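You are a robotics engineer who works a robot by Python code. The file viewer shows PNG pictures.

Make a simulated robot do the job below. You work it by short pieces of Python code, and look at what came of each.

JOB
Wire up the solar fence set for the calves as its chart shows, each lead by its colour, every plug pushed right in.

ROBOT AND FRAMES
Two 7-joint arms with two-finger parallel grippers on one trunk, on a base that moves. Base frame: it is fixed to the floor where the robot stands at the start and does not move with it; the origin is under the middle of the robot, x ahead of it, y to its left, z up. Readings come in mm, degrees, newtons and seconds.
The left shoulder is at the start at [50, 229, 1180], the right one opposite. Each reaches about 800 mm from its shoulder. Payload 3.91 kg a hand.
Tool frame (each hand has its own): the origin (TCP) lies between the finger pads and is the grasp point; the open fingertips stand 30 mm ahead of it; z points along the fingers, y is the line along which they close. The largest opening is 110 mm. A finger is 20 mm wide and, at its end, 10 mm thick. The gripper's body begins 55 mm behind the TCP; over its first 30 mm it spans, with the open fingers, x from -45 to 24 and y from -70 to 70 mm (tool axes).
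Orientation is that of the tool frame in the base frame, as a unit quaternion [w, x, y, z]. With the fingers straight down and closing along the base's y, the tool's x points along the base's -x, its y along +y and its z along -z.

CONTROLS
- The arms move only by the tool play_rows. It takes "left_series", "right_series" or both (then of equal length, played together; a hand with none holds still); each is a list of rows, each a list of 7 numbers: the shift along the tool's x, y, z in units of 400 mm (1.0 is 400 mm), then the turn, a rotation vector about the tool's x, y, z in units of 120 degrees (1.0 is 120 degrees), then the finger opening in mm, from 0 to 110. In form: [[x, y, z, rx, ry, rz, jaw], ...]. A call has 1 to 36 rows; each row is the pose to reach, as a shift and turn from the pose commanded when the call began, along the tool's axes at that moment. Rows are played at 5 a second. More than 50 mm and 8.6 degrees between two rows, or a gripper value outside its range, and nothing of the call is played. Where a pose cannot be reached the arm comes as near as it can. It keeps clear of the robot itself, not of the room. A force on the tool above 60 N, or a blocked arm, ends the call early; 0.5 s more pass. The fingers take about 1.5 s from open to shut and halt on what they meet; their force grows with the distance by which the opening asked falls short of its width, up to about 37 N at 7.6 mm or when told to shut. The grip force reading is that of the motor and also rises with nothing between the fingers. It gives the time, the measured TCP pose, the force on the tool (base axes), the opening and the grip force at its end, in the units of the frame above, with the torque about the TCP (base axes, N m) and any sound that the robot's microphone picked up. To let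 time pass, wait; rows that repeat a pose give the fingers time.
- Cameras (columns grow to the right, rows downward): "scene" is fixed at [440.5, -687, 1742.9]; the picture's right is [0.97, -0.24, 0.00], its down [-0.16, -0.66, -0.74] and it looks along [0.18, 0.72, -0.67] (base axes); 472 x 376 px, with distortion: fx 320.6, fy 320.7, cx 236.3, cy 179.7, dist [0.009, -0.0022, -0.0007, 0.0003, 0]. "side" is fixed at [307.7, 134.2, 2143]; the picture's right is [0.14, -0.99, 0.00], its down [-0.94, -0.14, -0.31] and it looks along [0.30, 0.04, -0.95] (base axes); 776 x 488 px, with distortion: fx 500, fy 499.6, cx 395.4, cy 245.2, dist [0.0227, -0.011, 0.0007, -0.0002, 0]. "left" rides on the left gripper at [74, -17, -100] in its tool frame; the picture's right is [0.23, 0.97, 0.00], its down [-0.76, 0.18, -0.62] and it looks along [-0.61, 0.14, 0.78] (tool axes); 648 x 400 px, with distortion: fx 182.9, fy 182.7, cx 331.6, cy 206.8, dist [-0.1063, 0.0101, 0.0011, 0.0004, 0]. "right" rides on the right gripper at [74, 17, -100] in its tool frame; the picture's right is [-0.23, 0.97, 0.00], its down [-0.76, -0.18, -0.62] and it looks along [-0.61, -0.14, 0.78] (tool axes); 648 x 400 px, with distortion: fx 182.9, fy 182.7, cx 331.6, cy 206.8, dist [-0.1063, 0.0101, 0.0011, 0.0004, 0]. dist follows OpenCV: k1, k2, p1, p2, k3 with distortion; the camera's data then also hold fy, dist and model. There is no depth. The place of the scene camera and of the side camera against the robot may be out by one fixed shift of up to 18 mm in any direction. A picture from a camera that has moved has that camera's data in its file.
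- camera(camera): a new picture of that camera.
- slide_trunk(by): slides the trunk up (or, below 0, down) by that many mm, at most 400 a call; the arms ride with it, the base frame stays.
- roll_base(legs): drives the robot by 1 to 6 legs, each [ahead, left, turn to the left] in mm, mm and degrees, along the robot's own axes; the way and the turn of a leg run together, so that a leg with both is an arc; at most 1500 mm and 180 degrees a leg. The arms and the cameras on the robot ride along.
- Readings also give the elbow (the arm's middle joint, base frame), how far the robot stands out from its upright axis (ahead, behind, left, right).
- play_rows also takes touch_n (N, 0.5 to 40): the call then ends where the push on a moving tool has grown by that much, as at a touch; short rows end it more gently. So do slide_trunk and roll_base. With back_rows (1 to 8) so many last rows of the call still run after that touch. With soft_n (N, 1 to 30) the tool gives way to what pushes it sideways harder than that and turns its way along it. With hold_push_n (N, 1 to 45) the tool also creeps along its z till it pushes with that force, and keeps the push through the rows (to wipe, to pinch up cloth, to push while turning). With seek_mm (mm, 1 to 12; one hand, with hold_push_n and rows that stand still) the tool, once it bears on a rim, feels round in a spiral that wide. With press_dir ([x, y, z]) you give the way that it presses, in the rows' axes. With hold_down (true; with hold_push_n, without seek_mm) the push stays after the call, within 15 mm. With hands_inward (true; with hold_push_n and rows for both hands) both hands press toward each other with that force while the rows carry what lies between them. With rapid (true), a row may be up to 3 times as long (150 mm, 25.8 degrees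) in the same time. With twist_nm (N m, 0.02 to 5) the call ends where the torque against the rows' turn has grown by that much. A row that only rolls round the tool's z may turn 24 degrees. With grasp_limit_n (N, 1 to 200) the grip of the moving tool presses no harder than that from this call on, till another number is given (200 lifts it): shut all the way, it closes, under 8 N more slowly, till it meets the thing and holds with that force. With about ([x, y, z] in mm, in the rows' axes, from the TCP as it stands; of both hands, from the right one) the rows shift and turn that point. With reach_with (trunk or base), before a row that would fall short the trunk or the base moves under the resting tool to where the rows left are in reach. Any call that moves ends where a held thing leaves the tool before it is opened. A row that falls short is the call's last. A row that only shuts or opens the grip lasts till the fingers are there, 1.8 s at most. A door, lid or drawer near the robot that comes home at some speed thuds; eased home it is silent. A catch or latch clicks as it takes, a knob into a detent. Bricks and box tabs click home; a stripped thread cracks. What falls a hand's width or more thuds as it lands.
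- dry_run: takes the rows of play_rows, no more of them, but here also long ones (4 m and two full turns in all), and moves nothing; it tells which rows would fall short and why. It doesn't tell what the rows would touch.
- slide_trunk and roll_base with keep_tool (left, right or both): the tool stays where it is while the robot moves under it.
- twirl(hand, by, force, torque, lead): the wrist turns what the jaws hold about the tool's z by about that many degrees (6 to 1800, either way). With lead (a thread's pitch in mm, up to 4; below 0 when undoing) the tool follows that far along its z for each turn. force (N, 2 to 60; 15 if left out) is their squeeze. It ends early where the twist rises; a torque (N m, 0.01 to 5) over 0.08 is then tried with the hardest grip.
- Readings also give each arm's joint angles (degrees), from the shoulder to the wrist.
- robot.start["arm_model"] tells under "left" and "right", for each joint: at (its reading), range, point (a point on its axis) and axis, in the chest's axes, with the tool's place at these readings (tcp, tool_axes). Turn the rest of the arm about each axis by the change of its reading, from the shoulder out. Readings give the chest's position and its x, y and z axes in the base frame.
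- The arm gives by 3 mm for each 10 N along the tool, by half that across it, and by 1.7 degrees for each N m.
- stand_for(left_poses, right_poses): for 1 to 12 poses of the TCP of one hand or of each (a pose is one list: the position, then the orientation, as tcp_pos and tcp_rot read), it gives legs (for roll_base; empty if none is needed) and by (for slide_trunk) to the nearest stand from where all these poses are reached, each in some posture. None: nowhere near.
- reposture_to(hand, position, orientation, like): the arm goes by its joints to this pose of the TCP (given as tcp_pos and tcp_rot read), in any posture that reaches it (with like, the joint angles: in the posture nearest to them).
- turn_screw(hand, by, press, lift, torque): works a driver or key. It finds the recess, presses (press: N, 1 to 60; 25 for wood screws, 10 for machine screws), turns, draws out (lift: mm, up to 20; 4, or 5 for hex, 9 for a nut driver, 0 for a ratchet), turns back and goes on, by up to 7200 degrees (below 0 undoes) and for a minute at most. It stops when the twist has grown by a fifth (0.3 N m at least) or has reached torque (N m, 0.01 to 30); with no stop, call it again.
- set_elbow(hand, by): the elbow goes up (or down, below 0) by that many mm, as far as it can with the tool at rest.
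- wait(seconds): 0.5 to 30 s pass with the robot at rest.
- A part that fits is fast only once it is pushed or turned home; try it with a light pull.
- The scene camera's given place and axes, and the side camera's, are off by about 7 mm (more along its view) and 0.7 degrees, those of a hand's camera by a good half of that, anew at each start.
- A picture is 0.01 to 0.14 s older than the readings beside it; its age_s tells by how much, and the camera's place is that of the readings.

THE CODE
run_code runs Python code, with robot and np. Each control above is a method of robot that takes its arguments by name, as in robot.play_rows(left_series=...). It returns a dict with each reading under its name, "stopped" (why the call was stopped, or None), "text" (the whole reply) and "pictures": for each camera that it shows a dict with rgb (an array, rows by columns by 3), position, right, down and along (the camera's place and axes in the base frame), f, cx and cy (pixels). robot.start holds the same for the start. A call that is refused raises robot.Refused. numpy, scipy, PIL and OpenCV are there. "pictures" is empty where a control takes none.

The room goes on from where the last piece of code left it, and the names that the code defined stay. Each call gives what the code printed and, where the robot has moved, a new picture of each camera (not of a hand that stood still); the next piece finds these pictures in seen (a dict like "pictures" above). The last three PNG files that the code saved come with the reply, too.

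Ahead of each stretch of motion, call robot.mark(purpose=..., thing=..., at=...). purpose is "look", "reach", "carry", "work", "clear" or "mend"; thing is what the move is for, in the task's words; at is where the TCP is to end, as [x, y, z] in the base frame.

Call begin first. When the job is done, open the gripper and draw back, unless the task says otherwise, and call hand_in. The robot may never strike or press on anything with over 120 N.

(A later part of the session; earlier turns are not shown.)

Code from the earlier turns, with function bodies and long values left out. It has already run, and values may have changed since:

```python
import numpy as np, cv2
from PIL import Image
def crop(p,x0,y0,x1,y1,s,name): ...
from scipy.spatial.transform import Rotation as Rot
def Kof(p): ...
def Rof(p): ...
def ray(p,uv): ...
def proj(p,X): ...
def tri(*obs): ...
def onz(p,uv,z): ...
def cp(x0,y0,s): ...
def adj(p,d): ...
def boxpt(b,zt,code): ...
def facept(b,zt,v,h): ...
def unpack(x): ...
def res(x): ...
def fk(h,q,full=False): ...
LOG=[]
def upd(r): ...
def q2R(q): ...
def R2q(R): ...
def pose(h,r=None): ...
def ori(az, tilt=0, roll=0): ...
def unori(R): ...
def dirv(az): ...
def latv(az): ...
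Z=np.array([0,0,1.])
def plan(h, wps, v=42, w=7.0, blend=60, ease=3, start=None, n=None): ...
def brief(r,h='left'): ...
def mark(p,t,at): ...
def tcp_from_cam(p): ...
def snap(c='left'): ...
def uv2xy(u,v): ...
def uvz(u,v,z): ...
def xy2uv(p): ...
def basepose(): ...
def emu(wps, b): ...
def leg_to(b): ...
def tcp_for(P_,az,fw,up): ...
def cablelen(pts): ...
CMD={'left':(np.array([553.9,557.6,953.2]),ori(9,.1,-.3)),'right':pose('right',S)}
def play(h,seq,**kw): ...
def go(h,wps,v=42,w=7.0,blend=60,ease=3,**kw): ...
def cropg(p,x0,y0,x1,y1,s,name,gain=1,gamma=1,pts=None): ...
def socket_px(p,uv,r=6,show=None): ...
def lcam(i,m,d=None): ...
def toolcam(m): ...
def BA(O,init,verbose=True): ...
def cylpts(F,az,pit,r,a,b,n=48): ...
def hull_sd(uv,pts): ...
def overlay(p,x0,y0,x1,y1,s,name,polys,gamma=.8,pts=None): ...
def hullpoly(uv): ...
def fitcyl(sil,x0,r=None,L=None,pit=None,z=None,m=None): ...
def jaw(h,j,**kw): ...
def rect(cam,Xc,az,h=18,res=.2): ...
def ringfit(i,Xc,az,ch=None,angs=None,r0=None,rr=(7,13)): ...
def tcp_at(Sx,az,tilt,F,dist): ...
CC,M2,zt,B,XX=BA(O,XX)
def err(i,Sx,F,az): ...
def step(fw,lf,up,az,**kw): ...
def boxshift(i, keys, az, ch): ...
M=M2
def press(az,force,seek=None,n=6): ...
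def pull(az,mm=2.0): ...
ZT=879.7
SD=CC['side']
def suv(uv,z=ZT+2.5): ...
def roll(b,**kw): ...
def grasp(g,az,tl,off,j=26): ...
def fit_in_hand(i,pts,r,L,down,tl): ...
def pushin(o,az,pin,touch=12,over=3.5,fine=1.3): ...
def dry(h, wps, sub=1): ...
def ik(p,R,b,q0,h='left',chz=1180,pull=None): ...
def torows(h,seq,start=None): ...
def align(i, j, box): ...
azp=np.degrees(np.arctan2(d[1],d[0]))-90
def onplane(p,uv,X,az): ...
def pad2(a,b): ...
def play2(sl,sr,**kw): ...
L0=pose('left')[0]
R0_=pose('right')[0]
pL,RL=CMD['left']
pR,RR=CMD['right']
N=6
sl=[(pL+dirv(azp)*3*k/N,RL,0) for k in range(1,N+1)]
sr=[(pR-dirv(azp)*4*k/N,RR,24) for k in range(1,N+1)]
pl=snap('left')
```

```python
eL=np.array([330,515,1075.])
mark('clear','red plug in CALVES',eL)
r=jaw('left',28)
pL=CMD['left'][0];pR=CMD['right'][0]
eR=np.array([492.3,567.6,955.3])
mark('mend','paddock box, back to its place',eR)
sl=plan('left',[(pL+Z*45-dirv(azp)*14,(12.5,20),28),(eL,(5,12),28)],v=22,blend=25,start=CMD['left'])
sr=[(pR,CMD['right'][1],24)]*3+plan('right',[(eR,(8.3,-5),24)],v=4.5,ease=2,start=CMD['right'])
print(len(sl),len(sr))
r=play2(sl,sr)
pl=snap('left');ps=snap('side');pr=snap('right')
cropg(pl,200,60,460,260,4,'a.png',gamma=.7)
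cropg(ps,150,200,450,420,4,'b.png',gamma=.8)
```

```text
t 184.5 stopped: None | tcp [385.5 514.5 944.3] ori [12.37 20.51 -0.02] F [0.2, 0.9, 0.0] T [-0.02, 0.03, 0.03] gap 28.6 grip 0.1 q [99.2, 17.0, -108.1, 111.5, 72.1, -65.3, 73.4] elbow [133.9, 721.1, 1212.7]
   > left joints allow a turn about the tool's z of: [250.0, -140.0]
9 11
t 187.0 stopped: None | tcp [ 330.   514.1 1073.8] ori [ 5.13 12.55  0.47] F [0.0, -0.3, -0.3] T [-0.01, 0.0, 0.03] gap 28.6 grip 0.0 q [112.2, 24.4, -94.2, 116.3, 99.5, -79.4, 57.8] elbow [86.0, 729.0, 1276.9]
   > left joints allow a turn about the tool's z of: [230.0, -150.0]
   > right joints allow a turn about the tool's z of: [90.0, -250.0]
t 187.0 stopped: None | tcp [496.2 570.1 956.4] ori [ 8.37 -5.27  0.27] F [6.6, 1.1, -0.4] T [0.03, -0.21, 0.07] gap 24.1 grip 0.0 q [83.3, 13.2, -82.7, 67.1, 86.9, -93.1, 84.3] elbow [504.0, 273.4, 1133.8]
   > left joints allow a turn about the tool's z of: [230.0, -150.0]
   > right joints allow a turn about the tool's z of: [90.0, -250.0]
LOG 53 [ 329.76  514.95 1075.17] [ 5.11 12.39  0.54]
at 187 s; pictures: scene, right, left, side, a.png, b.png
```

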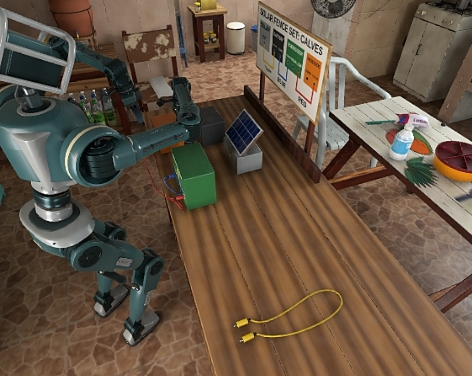

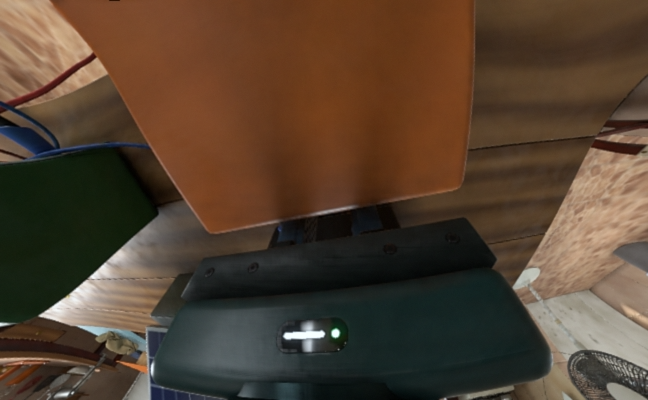

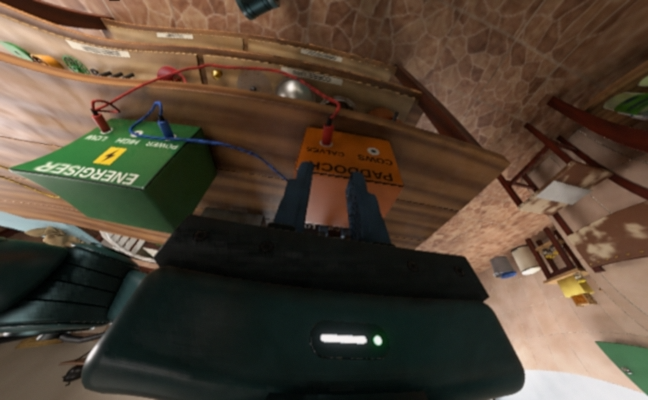

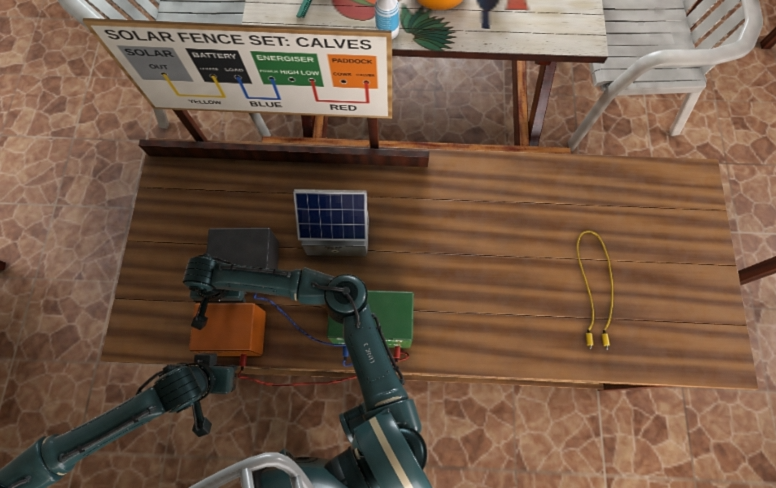

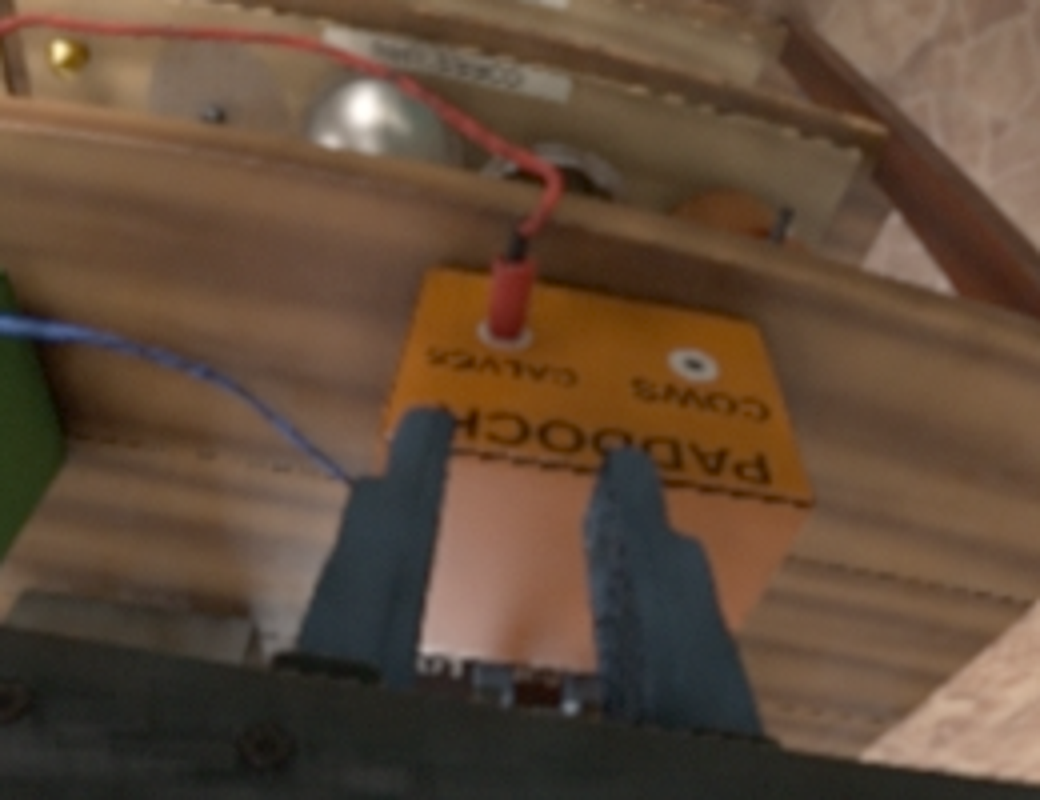

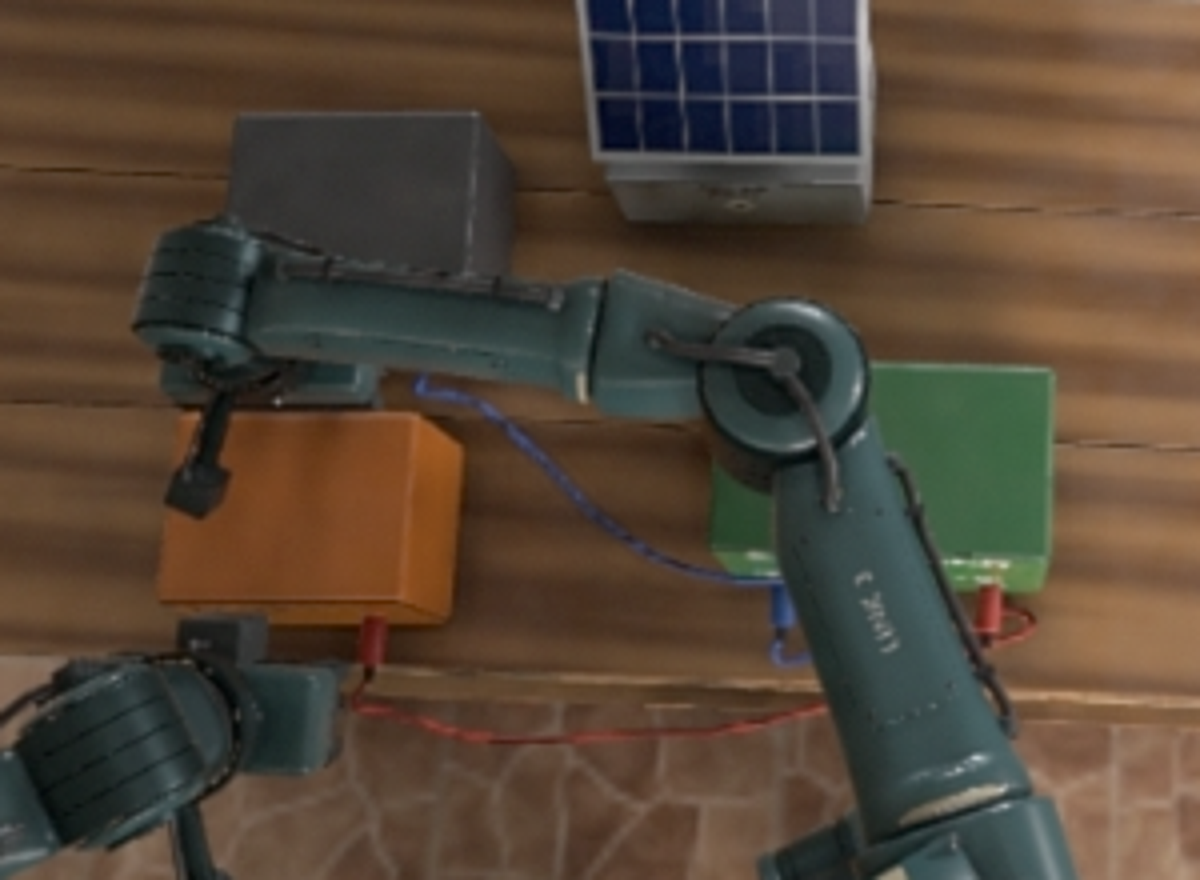

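```python
cam=lcam(53,M)
cw=onz(cam,(200+693/4-.5,60+364/4-.5),922.9);print('COWS',cw,xy2uv(cw))
cvn=onz(cam,(200+505/4-.5,60+334/4-.5),922.9);print('CALVES',cvn,xy2uv(cvn))
for q in [(200+430/4-.5,60+270/4-.5),(200+756/4-.5,60+323/4-.5)]:
    X=onz(cam,q,ZT);print('bottom corner',X,xy2uv(X))
cropg(pl,80,85,200,155,10,'a.png',gamma=.6)
cropg(ps,560,220,640,360,8,'b.png',gamma=.8)
print(XX)
print(type(SD),SD.keys() if isinstance(SD,dict) else '')
```

```text
COWS [370.01 586.86 922.9 ] [432.17 542.72]
CALVES [380.9  518.09 922.9 ] [435.45 473.16]
bottom corner [388.36 486.55 879.7 ] [439.4  440.99]
bottom corner [366.8  620.12 879.7 ] [432.63 576.13]
{'bBBR': array([650.69, 499.57, 883.08]), 'bBFR': array([545.04, 482.86, 883.08]), 'bTBL': array([628.15, 642.15, 989.24]), 'bTBR': array([650.69, 499.57, 989.24]), 'bTFL': array([522.5 , 625.44, 989.24]), 'bTFR': array([545.04, 482.86, 989.24]), 'gBBR': array([562.56, 137.2 , 883.08]), 'gBFL': array([435.55, 310.93, 883.08]), 'gBFR': array([455.46, 125.69, 883.08]), 'gTBL': array([ 542.65,  322.44, 1028.11]), 'gTBR': array([ 562.56,  137.2 , 1028.11]), 'gTFL': array([ 435.55,  310.93, 1028.11]), 'gTFR': array([ 455.46,  125.69, 1028.11]), 'oBBR': array([490.89, 501.38, 883.08]), 'oBFR': array([384.63, 487.71, 883.08]), 'oTBL': array([473.72, 634.9 , 990.71]), 'oTBR': array([490.89, 501.38, 990.71]), 'oTFL': array([367.46, 621.24, 990.71]), 'oTFR': array([384.63, 487.71, 990.71]), 'sBBR': array([785.09, 286.72, 883.08]), 'sBFL': array([655.67, 425.57, 883.08]), 'sBFR': array([677.38, 271.54, 883.08]), 'sTBR': array([785.09, 286.72, 964.31]), 'sTFL': array([655.67, 425.57, 964.31]), 'sTFR': array([677.38, 271.54, 964.31]), 'CALVES': array([379.86, 524.33, 922.52]), 'HIGH': array([445.28, 219.39, 922.94]), 'LOAD': array([538.68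, 516.53, 923.1 ]), 'LOAD2': array([568.7, 524.3, 923.3]), 'LOW': array([452.07, 157.46, 922.76]), 'OUT': array([665.08, 348.54, 923.74]), 'POWER': array([438.61, 280.86, 923.25]), 'b1tail': array([824.93, -33.81, 882.53]), 'b1tip': array([868.66, -26.01, 885.85]), 'b2tail': array([831.59, -74.4 , 883.14]), 'b2tip': array([875.35, -66.06, 886.56]), 'pBL': array([665.05, 433.38, 977.28]), 'pBR': array([688.8 , 269.38, 975.95]), 'pTL': array([ 751.22,  445.03, 1073.33]), 'pTR': array([ 774.25,  278.41, 1073.6 ]), 'r1tip': array([694.5 ,  68.4 , 886.52]), 'r2tip': array([730.73,  50.99, 887.85]), 'CHARGE2': array([556.3, 599.3, 923.3])}
<class 'dict'> dict_keys(['position', 'right', 'down', 'along', 'f', 'cx', 'cy', 'fy', 'dist', 'model', 'age_s', 'rgb'])
at 187 s; pictures: a.png, b.png
```

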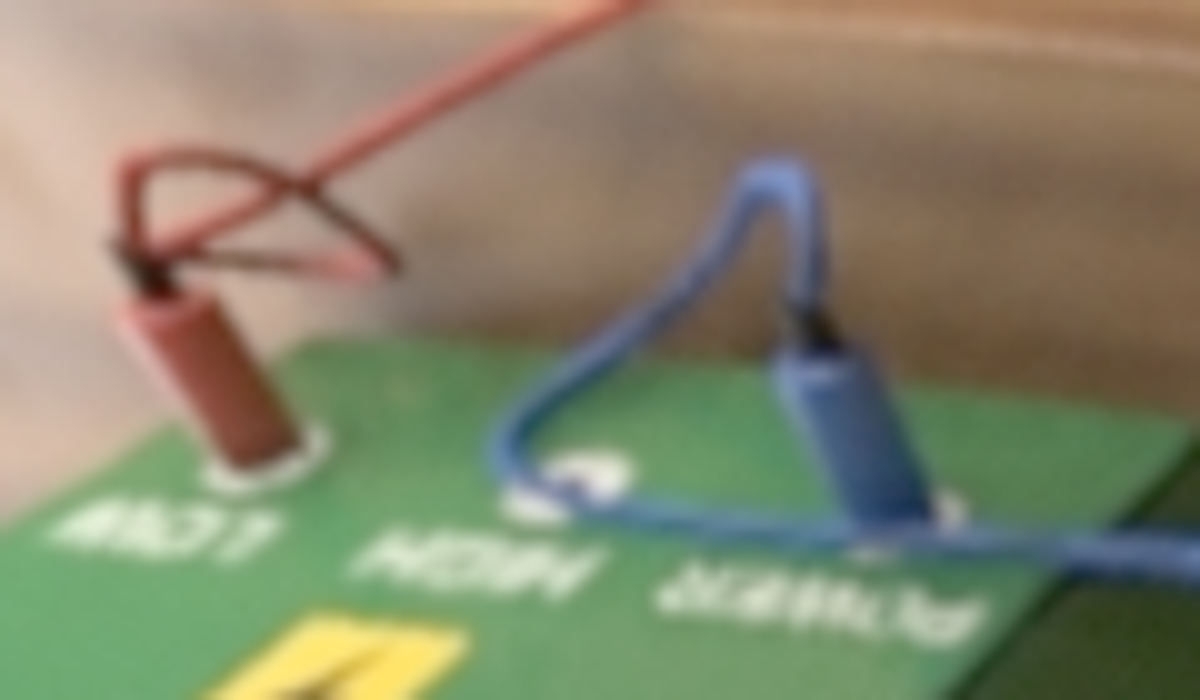

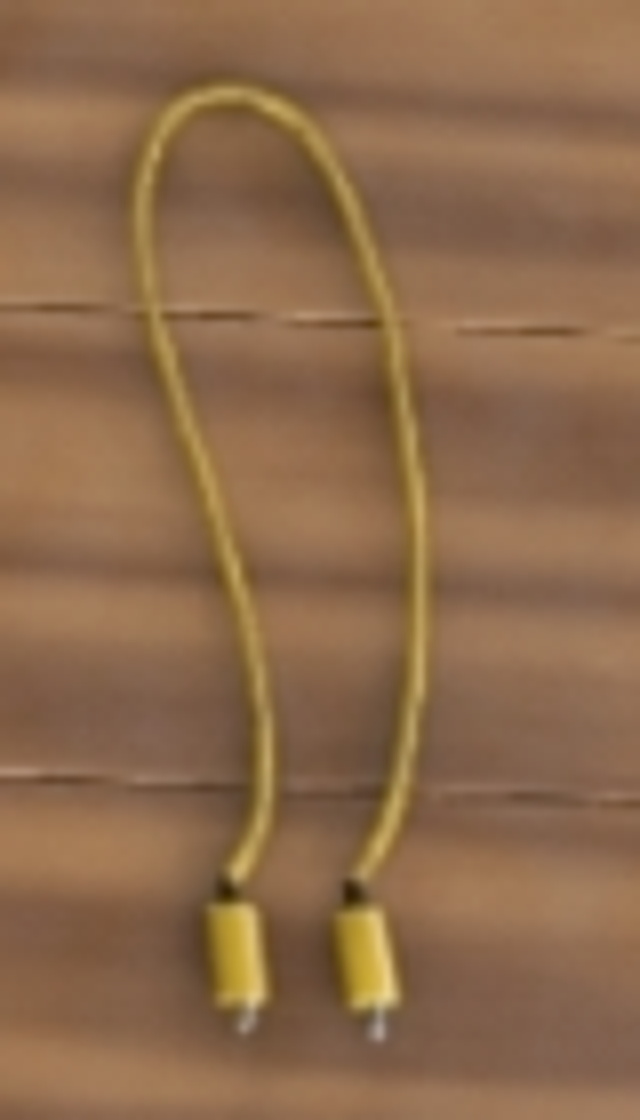

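```python
cy_=cp(560,220,8)
Y={}
for n,q in dict(y1f=(243,1005),y1r=(231,905),y1p=(246,1033),y2f=(373,1007),y2r=(358,908),y2p=(378,1040)).items():
    Y[n]=onz(SD,(560+q[0]/8-.5,220+q[1]/8-.5),ZT+8);print(n,Y[n],xy2uv(Y[n]))
for a in('y1','y2'):
    d=Y[a+'f']-Y[a+'r'];print(np.degrees(np.arctan2(d[1],d[0])),np.linalg.norm(d))
b0=basepose();B1=np.r_[uv2xy(120,-400),6.3];print(b0,B1)
def relw(x,y,z,b): return Rot.from_euler('z',b[2],degrees=True).apply([x,y,z])+[b[0],b[1],0]
pR=CMD['right'][0]
wR=[(pR+dirv(8.3)*16+Z*20,(8.3,-3),24),(pR+dirv(8.3)*20+Z*125,(10,3),24),(relw(330,-380,1120,b0),(b0[2]-5,15),24)]
dry('right',wR)
hov=(Y['y1f']-18.5*dirv(-173)+Z*205,(-173,8),30)
wL=emu([hov],B1);print(wL)
dry('left',wL+emu([(hov[0]-Z*180,(-173,8),30)],B1))
```

```text
y1f [ 528.92 -311.56  887.7 ] [ 491.54 -367.72]
y1r [ 559.19 -307.17  887.7 ] [ 522.11 -366.68]
y1p [ 520.51 -312.67  887.7 ] [ 483.06 -367.9 ]
y2f [ 534.3  -350.96  887.7 ] [ 492.56 -407.47]
y2r [ 564.15 -345.97  887.7 ] [ 522.78 -405.79]
y2p [ 524.45 -352.6   887.7 ] [ 482.59 -408.02]
-171.7453692155395 30.59245467960179
-170.5135288616538 30.26814672030306
[ 55.3 264.9  38.9] [ 163.17 -384.42    6.3 ]
3 every row is in reach
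[(array([ 338.43,  535.12, 1092.7 ]), (np.float64(-140.4), 8), 30)]
4 every row is in reach
at 187 s; pictures: scene, side
```

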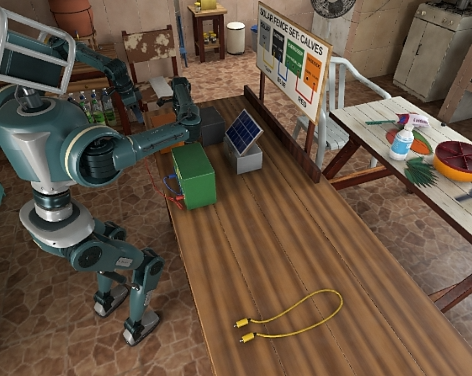

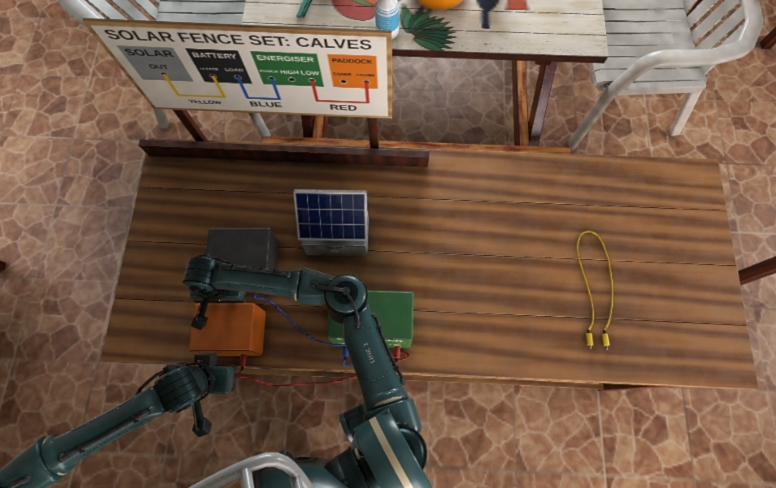

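```python
sr=plan('right',wR,v=38,blend=40,start=CMD['right'])
sl=[(CMD['left'][0],CMD['left'][1],28)]*6+plan('left',wL,w=7.8,start=CMD['left'])
print(len(sl),len(sr))
for k in range(0,len(sr)):print(k,sr[k][0],np.linalg.norm(sr[k][0][:2]-sl[k][0][:2]),unori(sl[k][1])[0])
mark('clear','paddock box',wR[-1][0])
r=play2(sl,sr)
print(r['stands out'],r['chest position'])
```

```text
27 16
0 [499.86 568.7  964.85] 178.1500656691956 4.999999999999998
1 [507.36 569.8  987.84] 185.63233392498165 4.999999999999998
2 [ 509.98  570.18 1024.43] 188.2531343292126 4.999999999999998
3 [ 511.68  566.93 1060.7 ] 188.95349010690956 4.999999999999998
4 [ 515.08  539.77 1082.77] 186.72992514796138 4.999999999999998
5 [ 518.66  503.51 1087.05] 189.00909399976683 4.999999999999998
6 [ 522.22  467.17 1090.71] 198.0288418697824 2.449122807017543
7 [ 525.79  430.82 1094.37] 213.13310047294965 -2.65263157894737
8 [ 529.36  394.47 1098.03] 233.3043208594032 -10.305263157894737
9 [ 532.92  358.13 1101.69] 257.39839335718386 -17.957894736842107
10 [ 536.49  321.78 1105.35] 284.420109751032 -25.61052631578948
11 [ 540.05  285.43 1109.02] 313.6136220183298 -33.26315789473684
12 [ 543.62  249.09 1112.68] 344.4271304018601 -40.91578947368421
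13 [ 547.18  212.74 1116.34] 376.4630547012567 -48.568421052631585
14 [ 549.56  188.51 1118.78] 398.5706959956996 -56.22105263157894
15 [ 550.75  176.4  1120.  ] 410.0979863059026 -63.87368421052632
t 192.8 stopped: None | tcp [ 338.5  533.1 1093.4] ori [-140.04    7.33    0.02] F [0.1, 0.2, -0.5] T [0.02, 0.03, 0.02] gap 29.7 grip 0.0 q [99.3, 19.5, -80.9, 98.0, 107.9, -101.9, -97.6] elbow [120.1, 725.3, 1222.3]
   > left joints allow a turn about the tool's z of: [70.0, -300.0]
   > right joints allow a turn about the tool's z of: [130.0, -210.0]
t 192.8 stopped: None | tcp [ 554.1  178.1 1117.9] ori [34.2  14.49  0.59] F [0.2, 0.0, -1.1] T [-0.01, 0.01, 0.03] gap 24.1 grip 0.0 q [100.2, 90.9, -71.3, 126.4, 98.2, -102.0, 41.2] elbow [440.3, -112.9, 1178.2]
   > left joints allow a turn about the tool's z of: [70.0, -300.0]
   > right joints allow a turn about the tool's z of: [130.0, -210.0]
[504.0, 295.0, 372.0, 601.0] [52.6, 265.4, 1170.1]
at 193 s; pictures: scene, right, left, side
```

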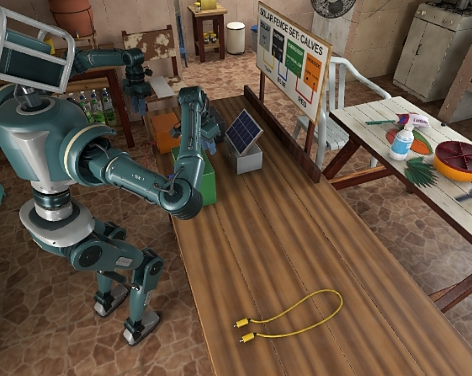

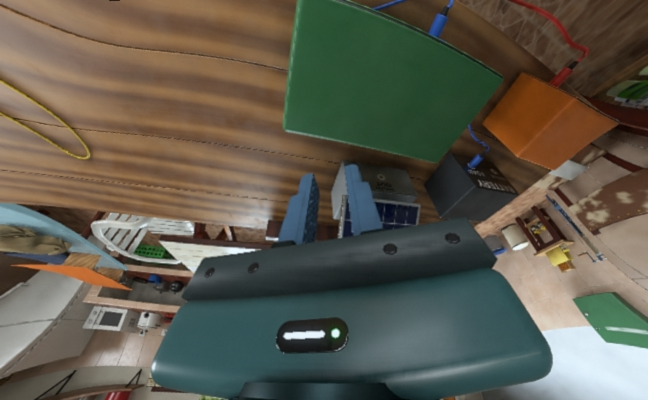

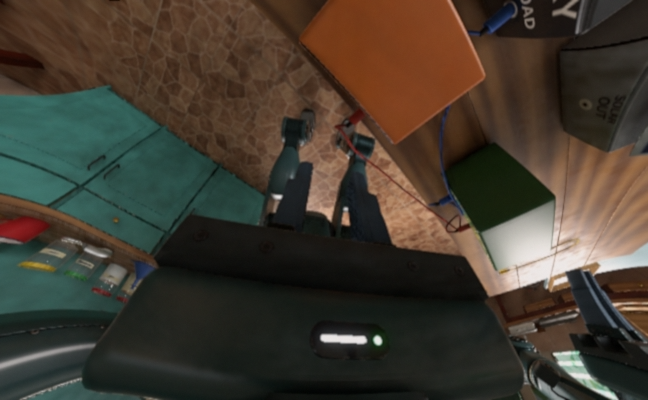

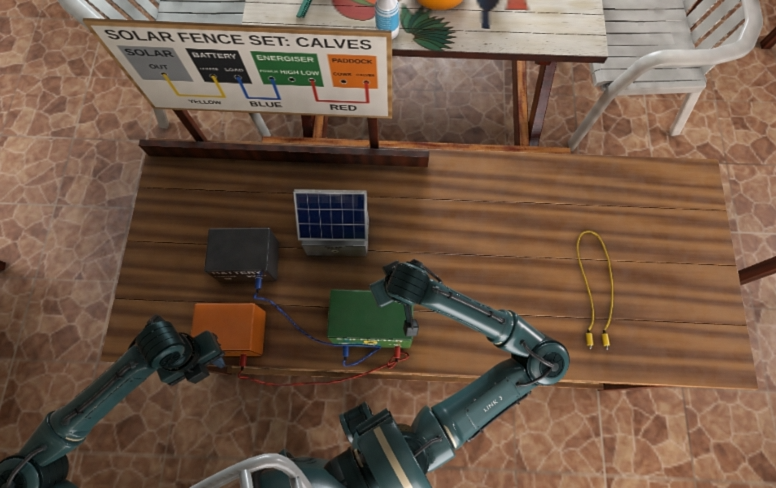

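```python
pl=snap('left');pr=snap('right')
def virt(cam,rgb,az,el,f=300,W=800,H=600,gamma=.8):
    a=np.array([np.cos(np.radians(el))*np.cos(np.radians(az)),np.cos(np.radians(el))*np.sin(np.radians(az)),np.sin(np.radians(el))]);r_=-latv(az);d_=np.cross(a,r_)
    u,v=np.meshgrid(np.arange(W)-W/2,np.arange(H)-H/2)
    D=a[None]+u.reshape(-1,1)/f*r_+v.reshape(-1,1)/f*d_
    P=np.array(cam['position'])+1000*D;q=proj(cam,P)
    ok=(D@np.array(cam['along']))/np.linalg.norm(D,axis=1)>.3
    q[~ok]=-10
    im=cv2.remap(rgb,q[:,0].reshape(H,W).astype(np.float32),q[:,1].reshape(H,W).astype(np.float32),cv2.INTER_CUBIC)
    return (255*(im/255.)**gamma).astype(np.uint8)
im1=virt(lcam(len(LOG)-1,M),pl['rgb'],-84,-20);im2=virt(pr,pr['rgb'],-50,-20)
Image.fromarray(np.hstack([im1,im2])).save('a.png')
cropg(pl,440,0,648,200,6,'b.png',gamma=.6)
ps=snap('side');cropg(ps,656,140,776,488,3,'c.png',gamma=.7)
```

```text
LOG 54 [ 337.93  532.23 1092.86] [-140.12    7.34   -0.06]
at 193 s; pictures: a.png, b.png, c.png
```

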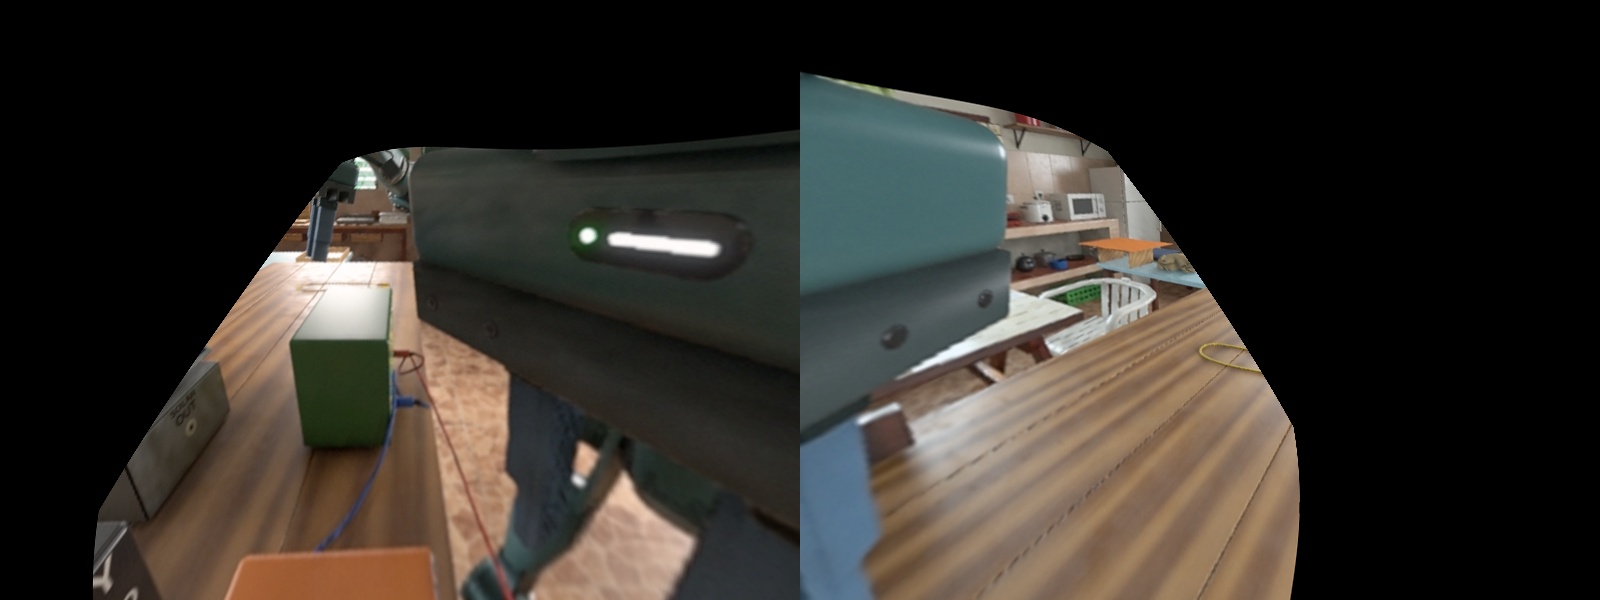

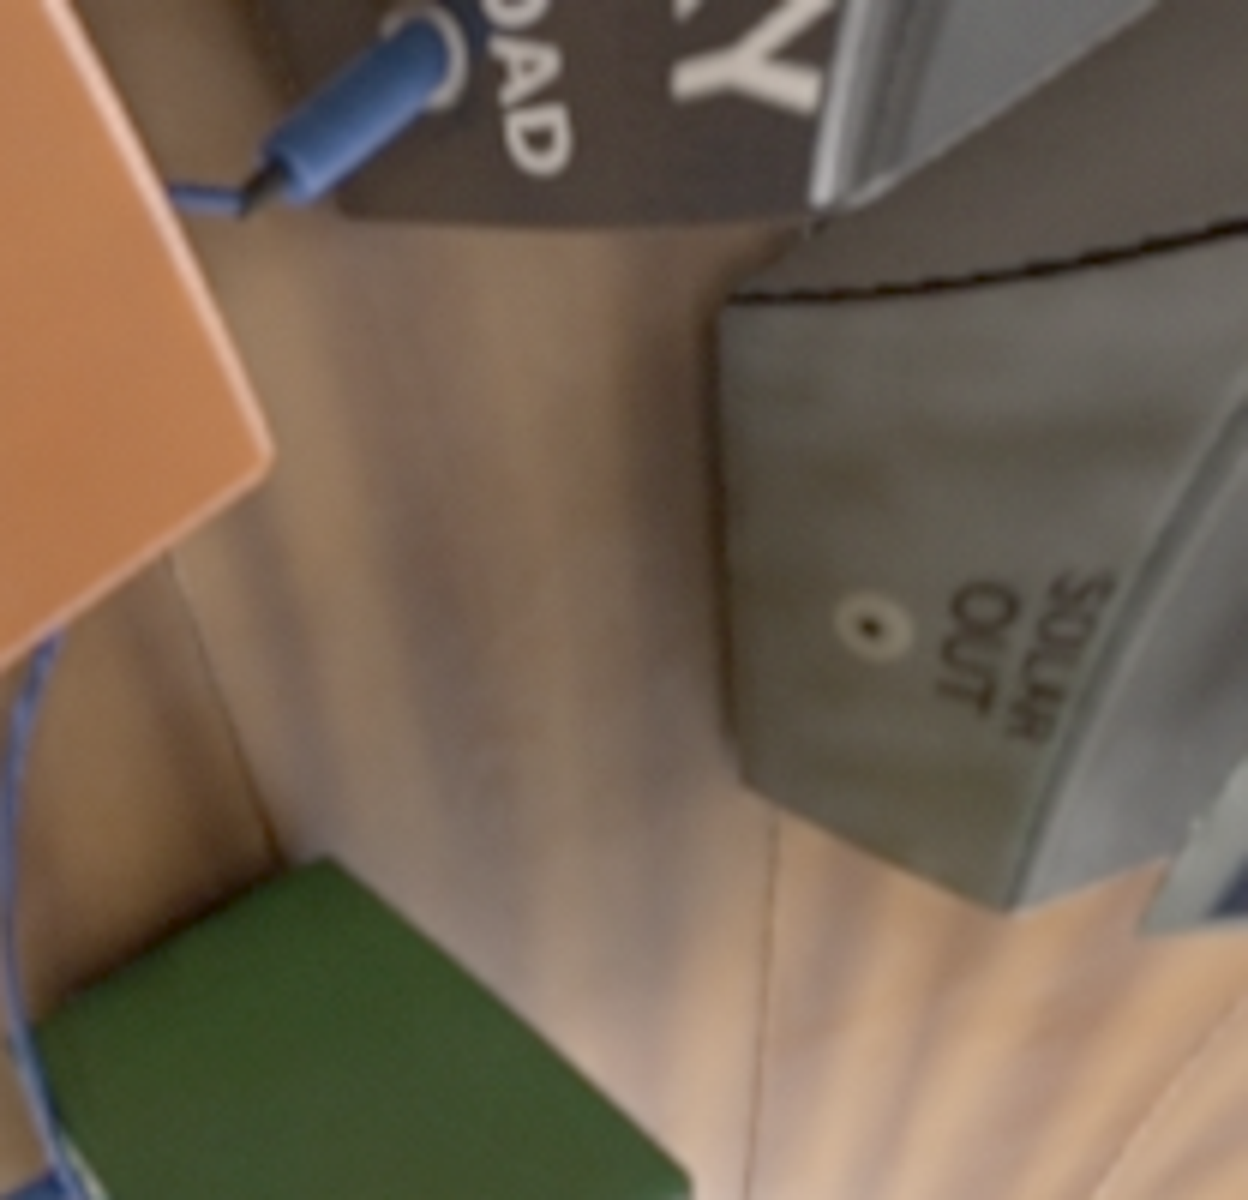

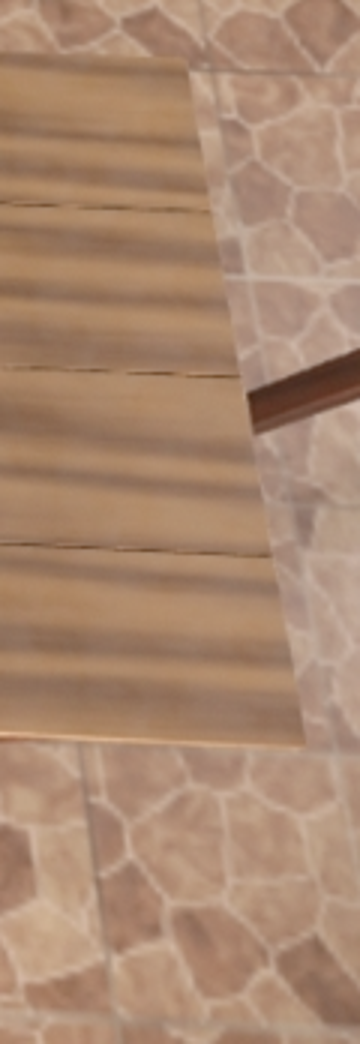

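```python
def leg_between(c,b):
    dth=b[2]-c[2]
    d=Rot.from_euler('z',-(c[2]+dth/2),degrees=True).apply([b[0]-c[0],b[1]-c[1],0])
    return [float(d[0]),float(d[1]),float(dth)]
def rolln(bs,**kw):
    c=basepose();off={h:(pose(h)[1].T@(CMD[h][0]-pose(h)[0]),pose(h)[1].T@CMD[h][1]) for h in CMD}
    legs=[leg_between(a,b) for a,b in zip([c]+bs[:-1],bs)];print(legs)
    r=upd(robot.roll_base(legs=legs,**kw));d=basepose()
    for h in CMD: p,R=pose(h);CMD[h]=(p+R@off[h][0],R@off[h][1])
    brief(r);print('base',d,xy2uv(d),'chest',r['chest position']);return r
mark('reach','yellow lead, first plug',hov[0])
r=rolln([np.r_[uv2xy(88,-50),6.3],B1])
pl=snap('left');cropg(pl,240,60,440,230,6,'a.png',gamma=.8)
```

```text
[[-82.42382573115276, -295.99579015393016, -32.6], [32.0, -349.99999999999994, 0.0]]
t 199.4 stopped: None | tcp [ 545.8 -308.3 1092.1] ori [-172.43    7.34   -0.14] F [0.3, 0.2, 0.2] T [0.0, 0.04, -0.01] gap 29.7 grip 0.0 q [99.3, 19.6, -80.9, 98.0, 107.9, -101.9, -97.5] elbow [466.5, -30.5, 1221.9]
base [ 165.1 -380.6    6.5] [ 122.34 -396.42] chest [162.2, -381.1, 1170.5]
LOG 55 [ 544.8  -307.34 1093.9 ] [-172.43    7.3    -0.04]
at 199 s; pictures: scene, right, left, side, a.png
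```

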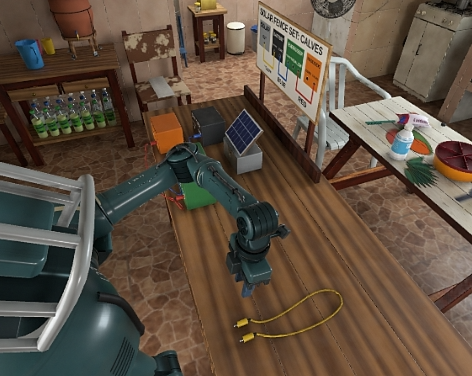

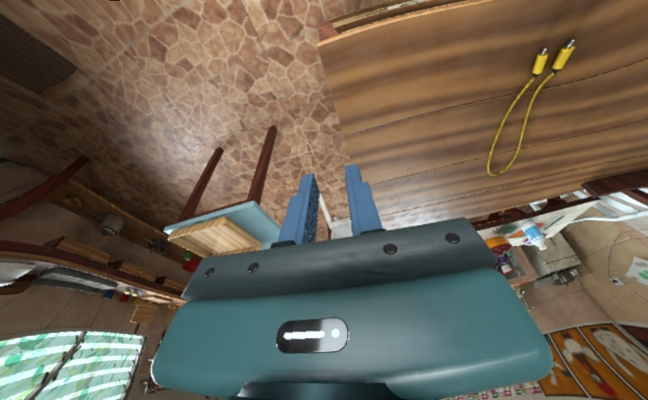

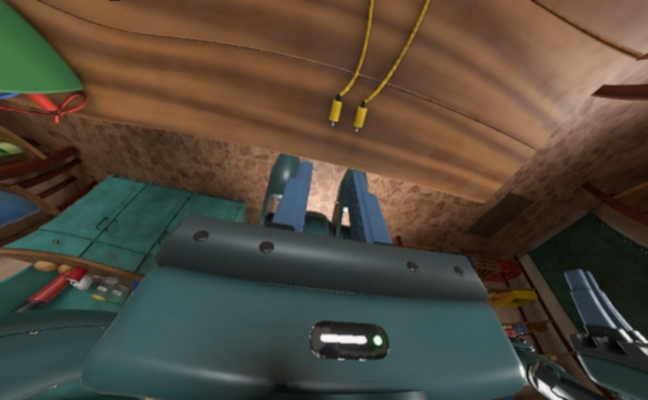

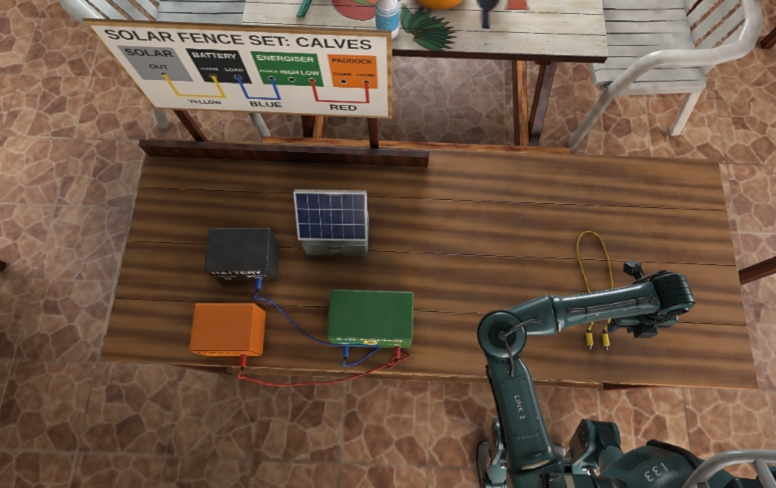

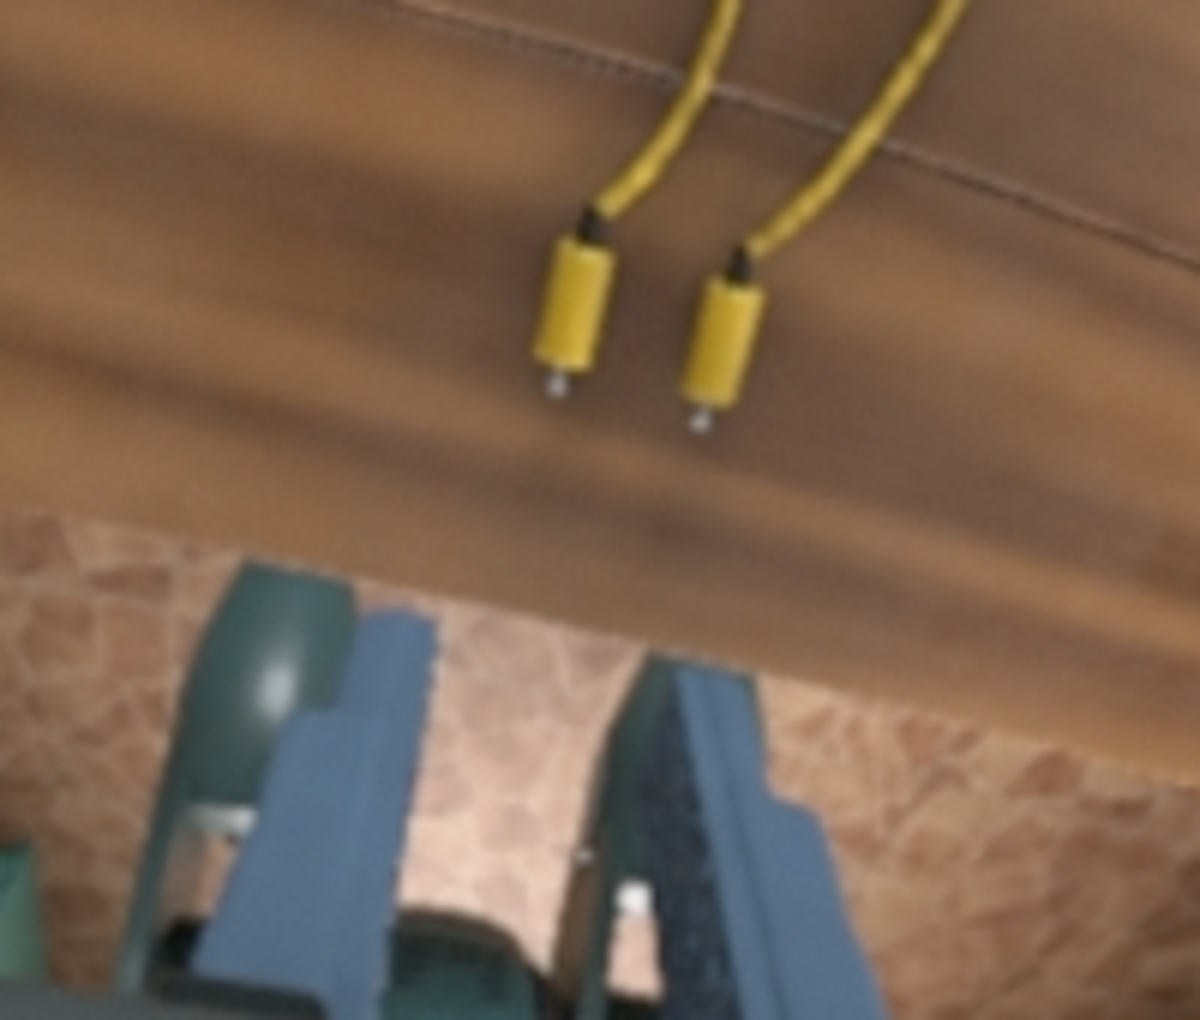

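```python
c=cp(240,60,6);cam=lcam(55,M)
sil={55:[c(*q) for q in [(557,245),(548,290),(539,335),(536,355),(562,371),(588,368),(596,335),(606,290),(613,256),(588,238)]]}
x=fitcyl(sil,np.r_[Y['y1f'],-172,0,8,29.],pit=0,z=ZT+8)
Pw,d=cylpts(x[:3],x[3],x[4],x[5],0,-x[6]);y1=x
overlay(pl,315,85,375,140,16,'a.png',[hullpoly(proj(cam,Pw))],gamma=.8)
print('pin tip',(onz(cam,c(556,399),x[2])-x[:3])@d,'boot',(onz(cam,c(594,205),x[2])-x[:3])@d)
pc=snap('scene');ps=snap('side')
T,R=LOG[55]['tcp']
SC=[k for k,v in globals().items() if isinstance(v,dict) and 'along' in v and abs(v.get('cx',0)-236.3)<1];print(SC)
pts=np.array([T+R@np.array(q) for q in [(74,-17,-100),(0,0,0),(-45,70,-55),(-45,-70,-55),(24,70,-55),(24,-70,-55),(-45,70,-85),(-45,-70,-85)]])
cropg(pc,215,190,305,305,10,'b.png',gamma=.6,pts=proj(pc,pts))
cropg(ps,595,245,705,350,10,'c.png',gamma=.6,pts=proj(SD,pts))
```

```text
rms 0.10325376223949853 [ 525.25 -312.9   887.7  -170.99   -0.      7.13   29.66]
pin tip 10.353393337175829 boot -39.169781214405404
['pc']
at 199 s; pictures: a.png, b.png, c.png
```

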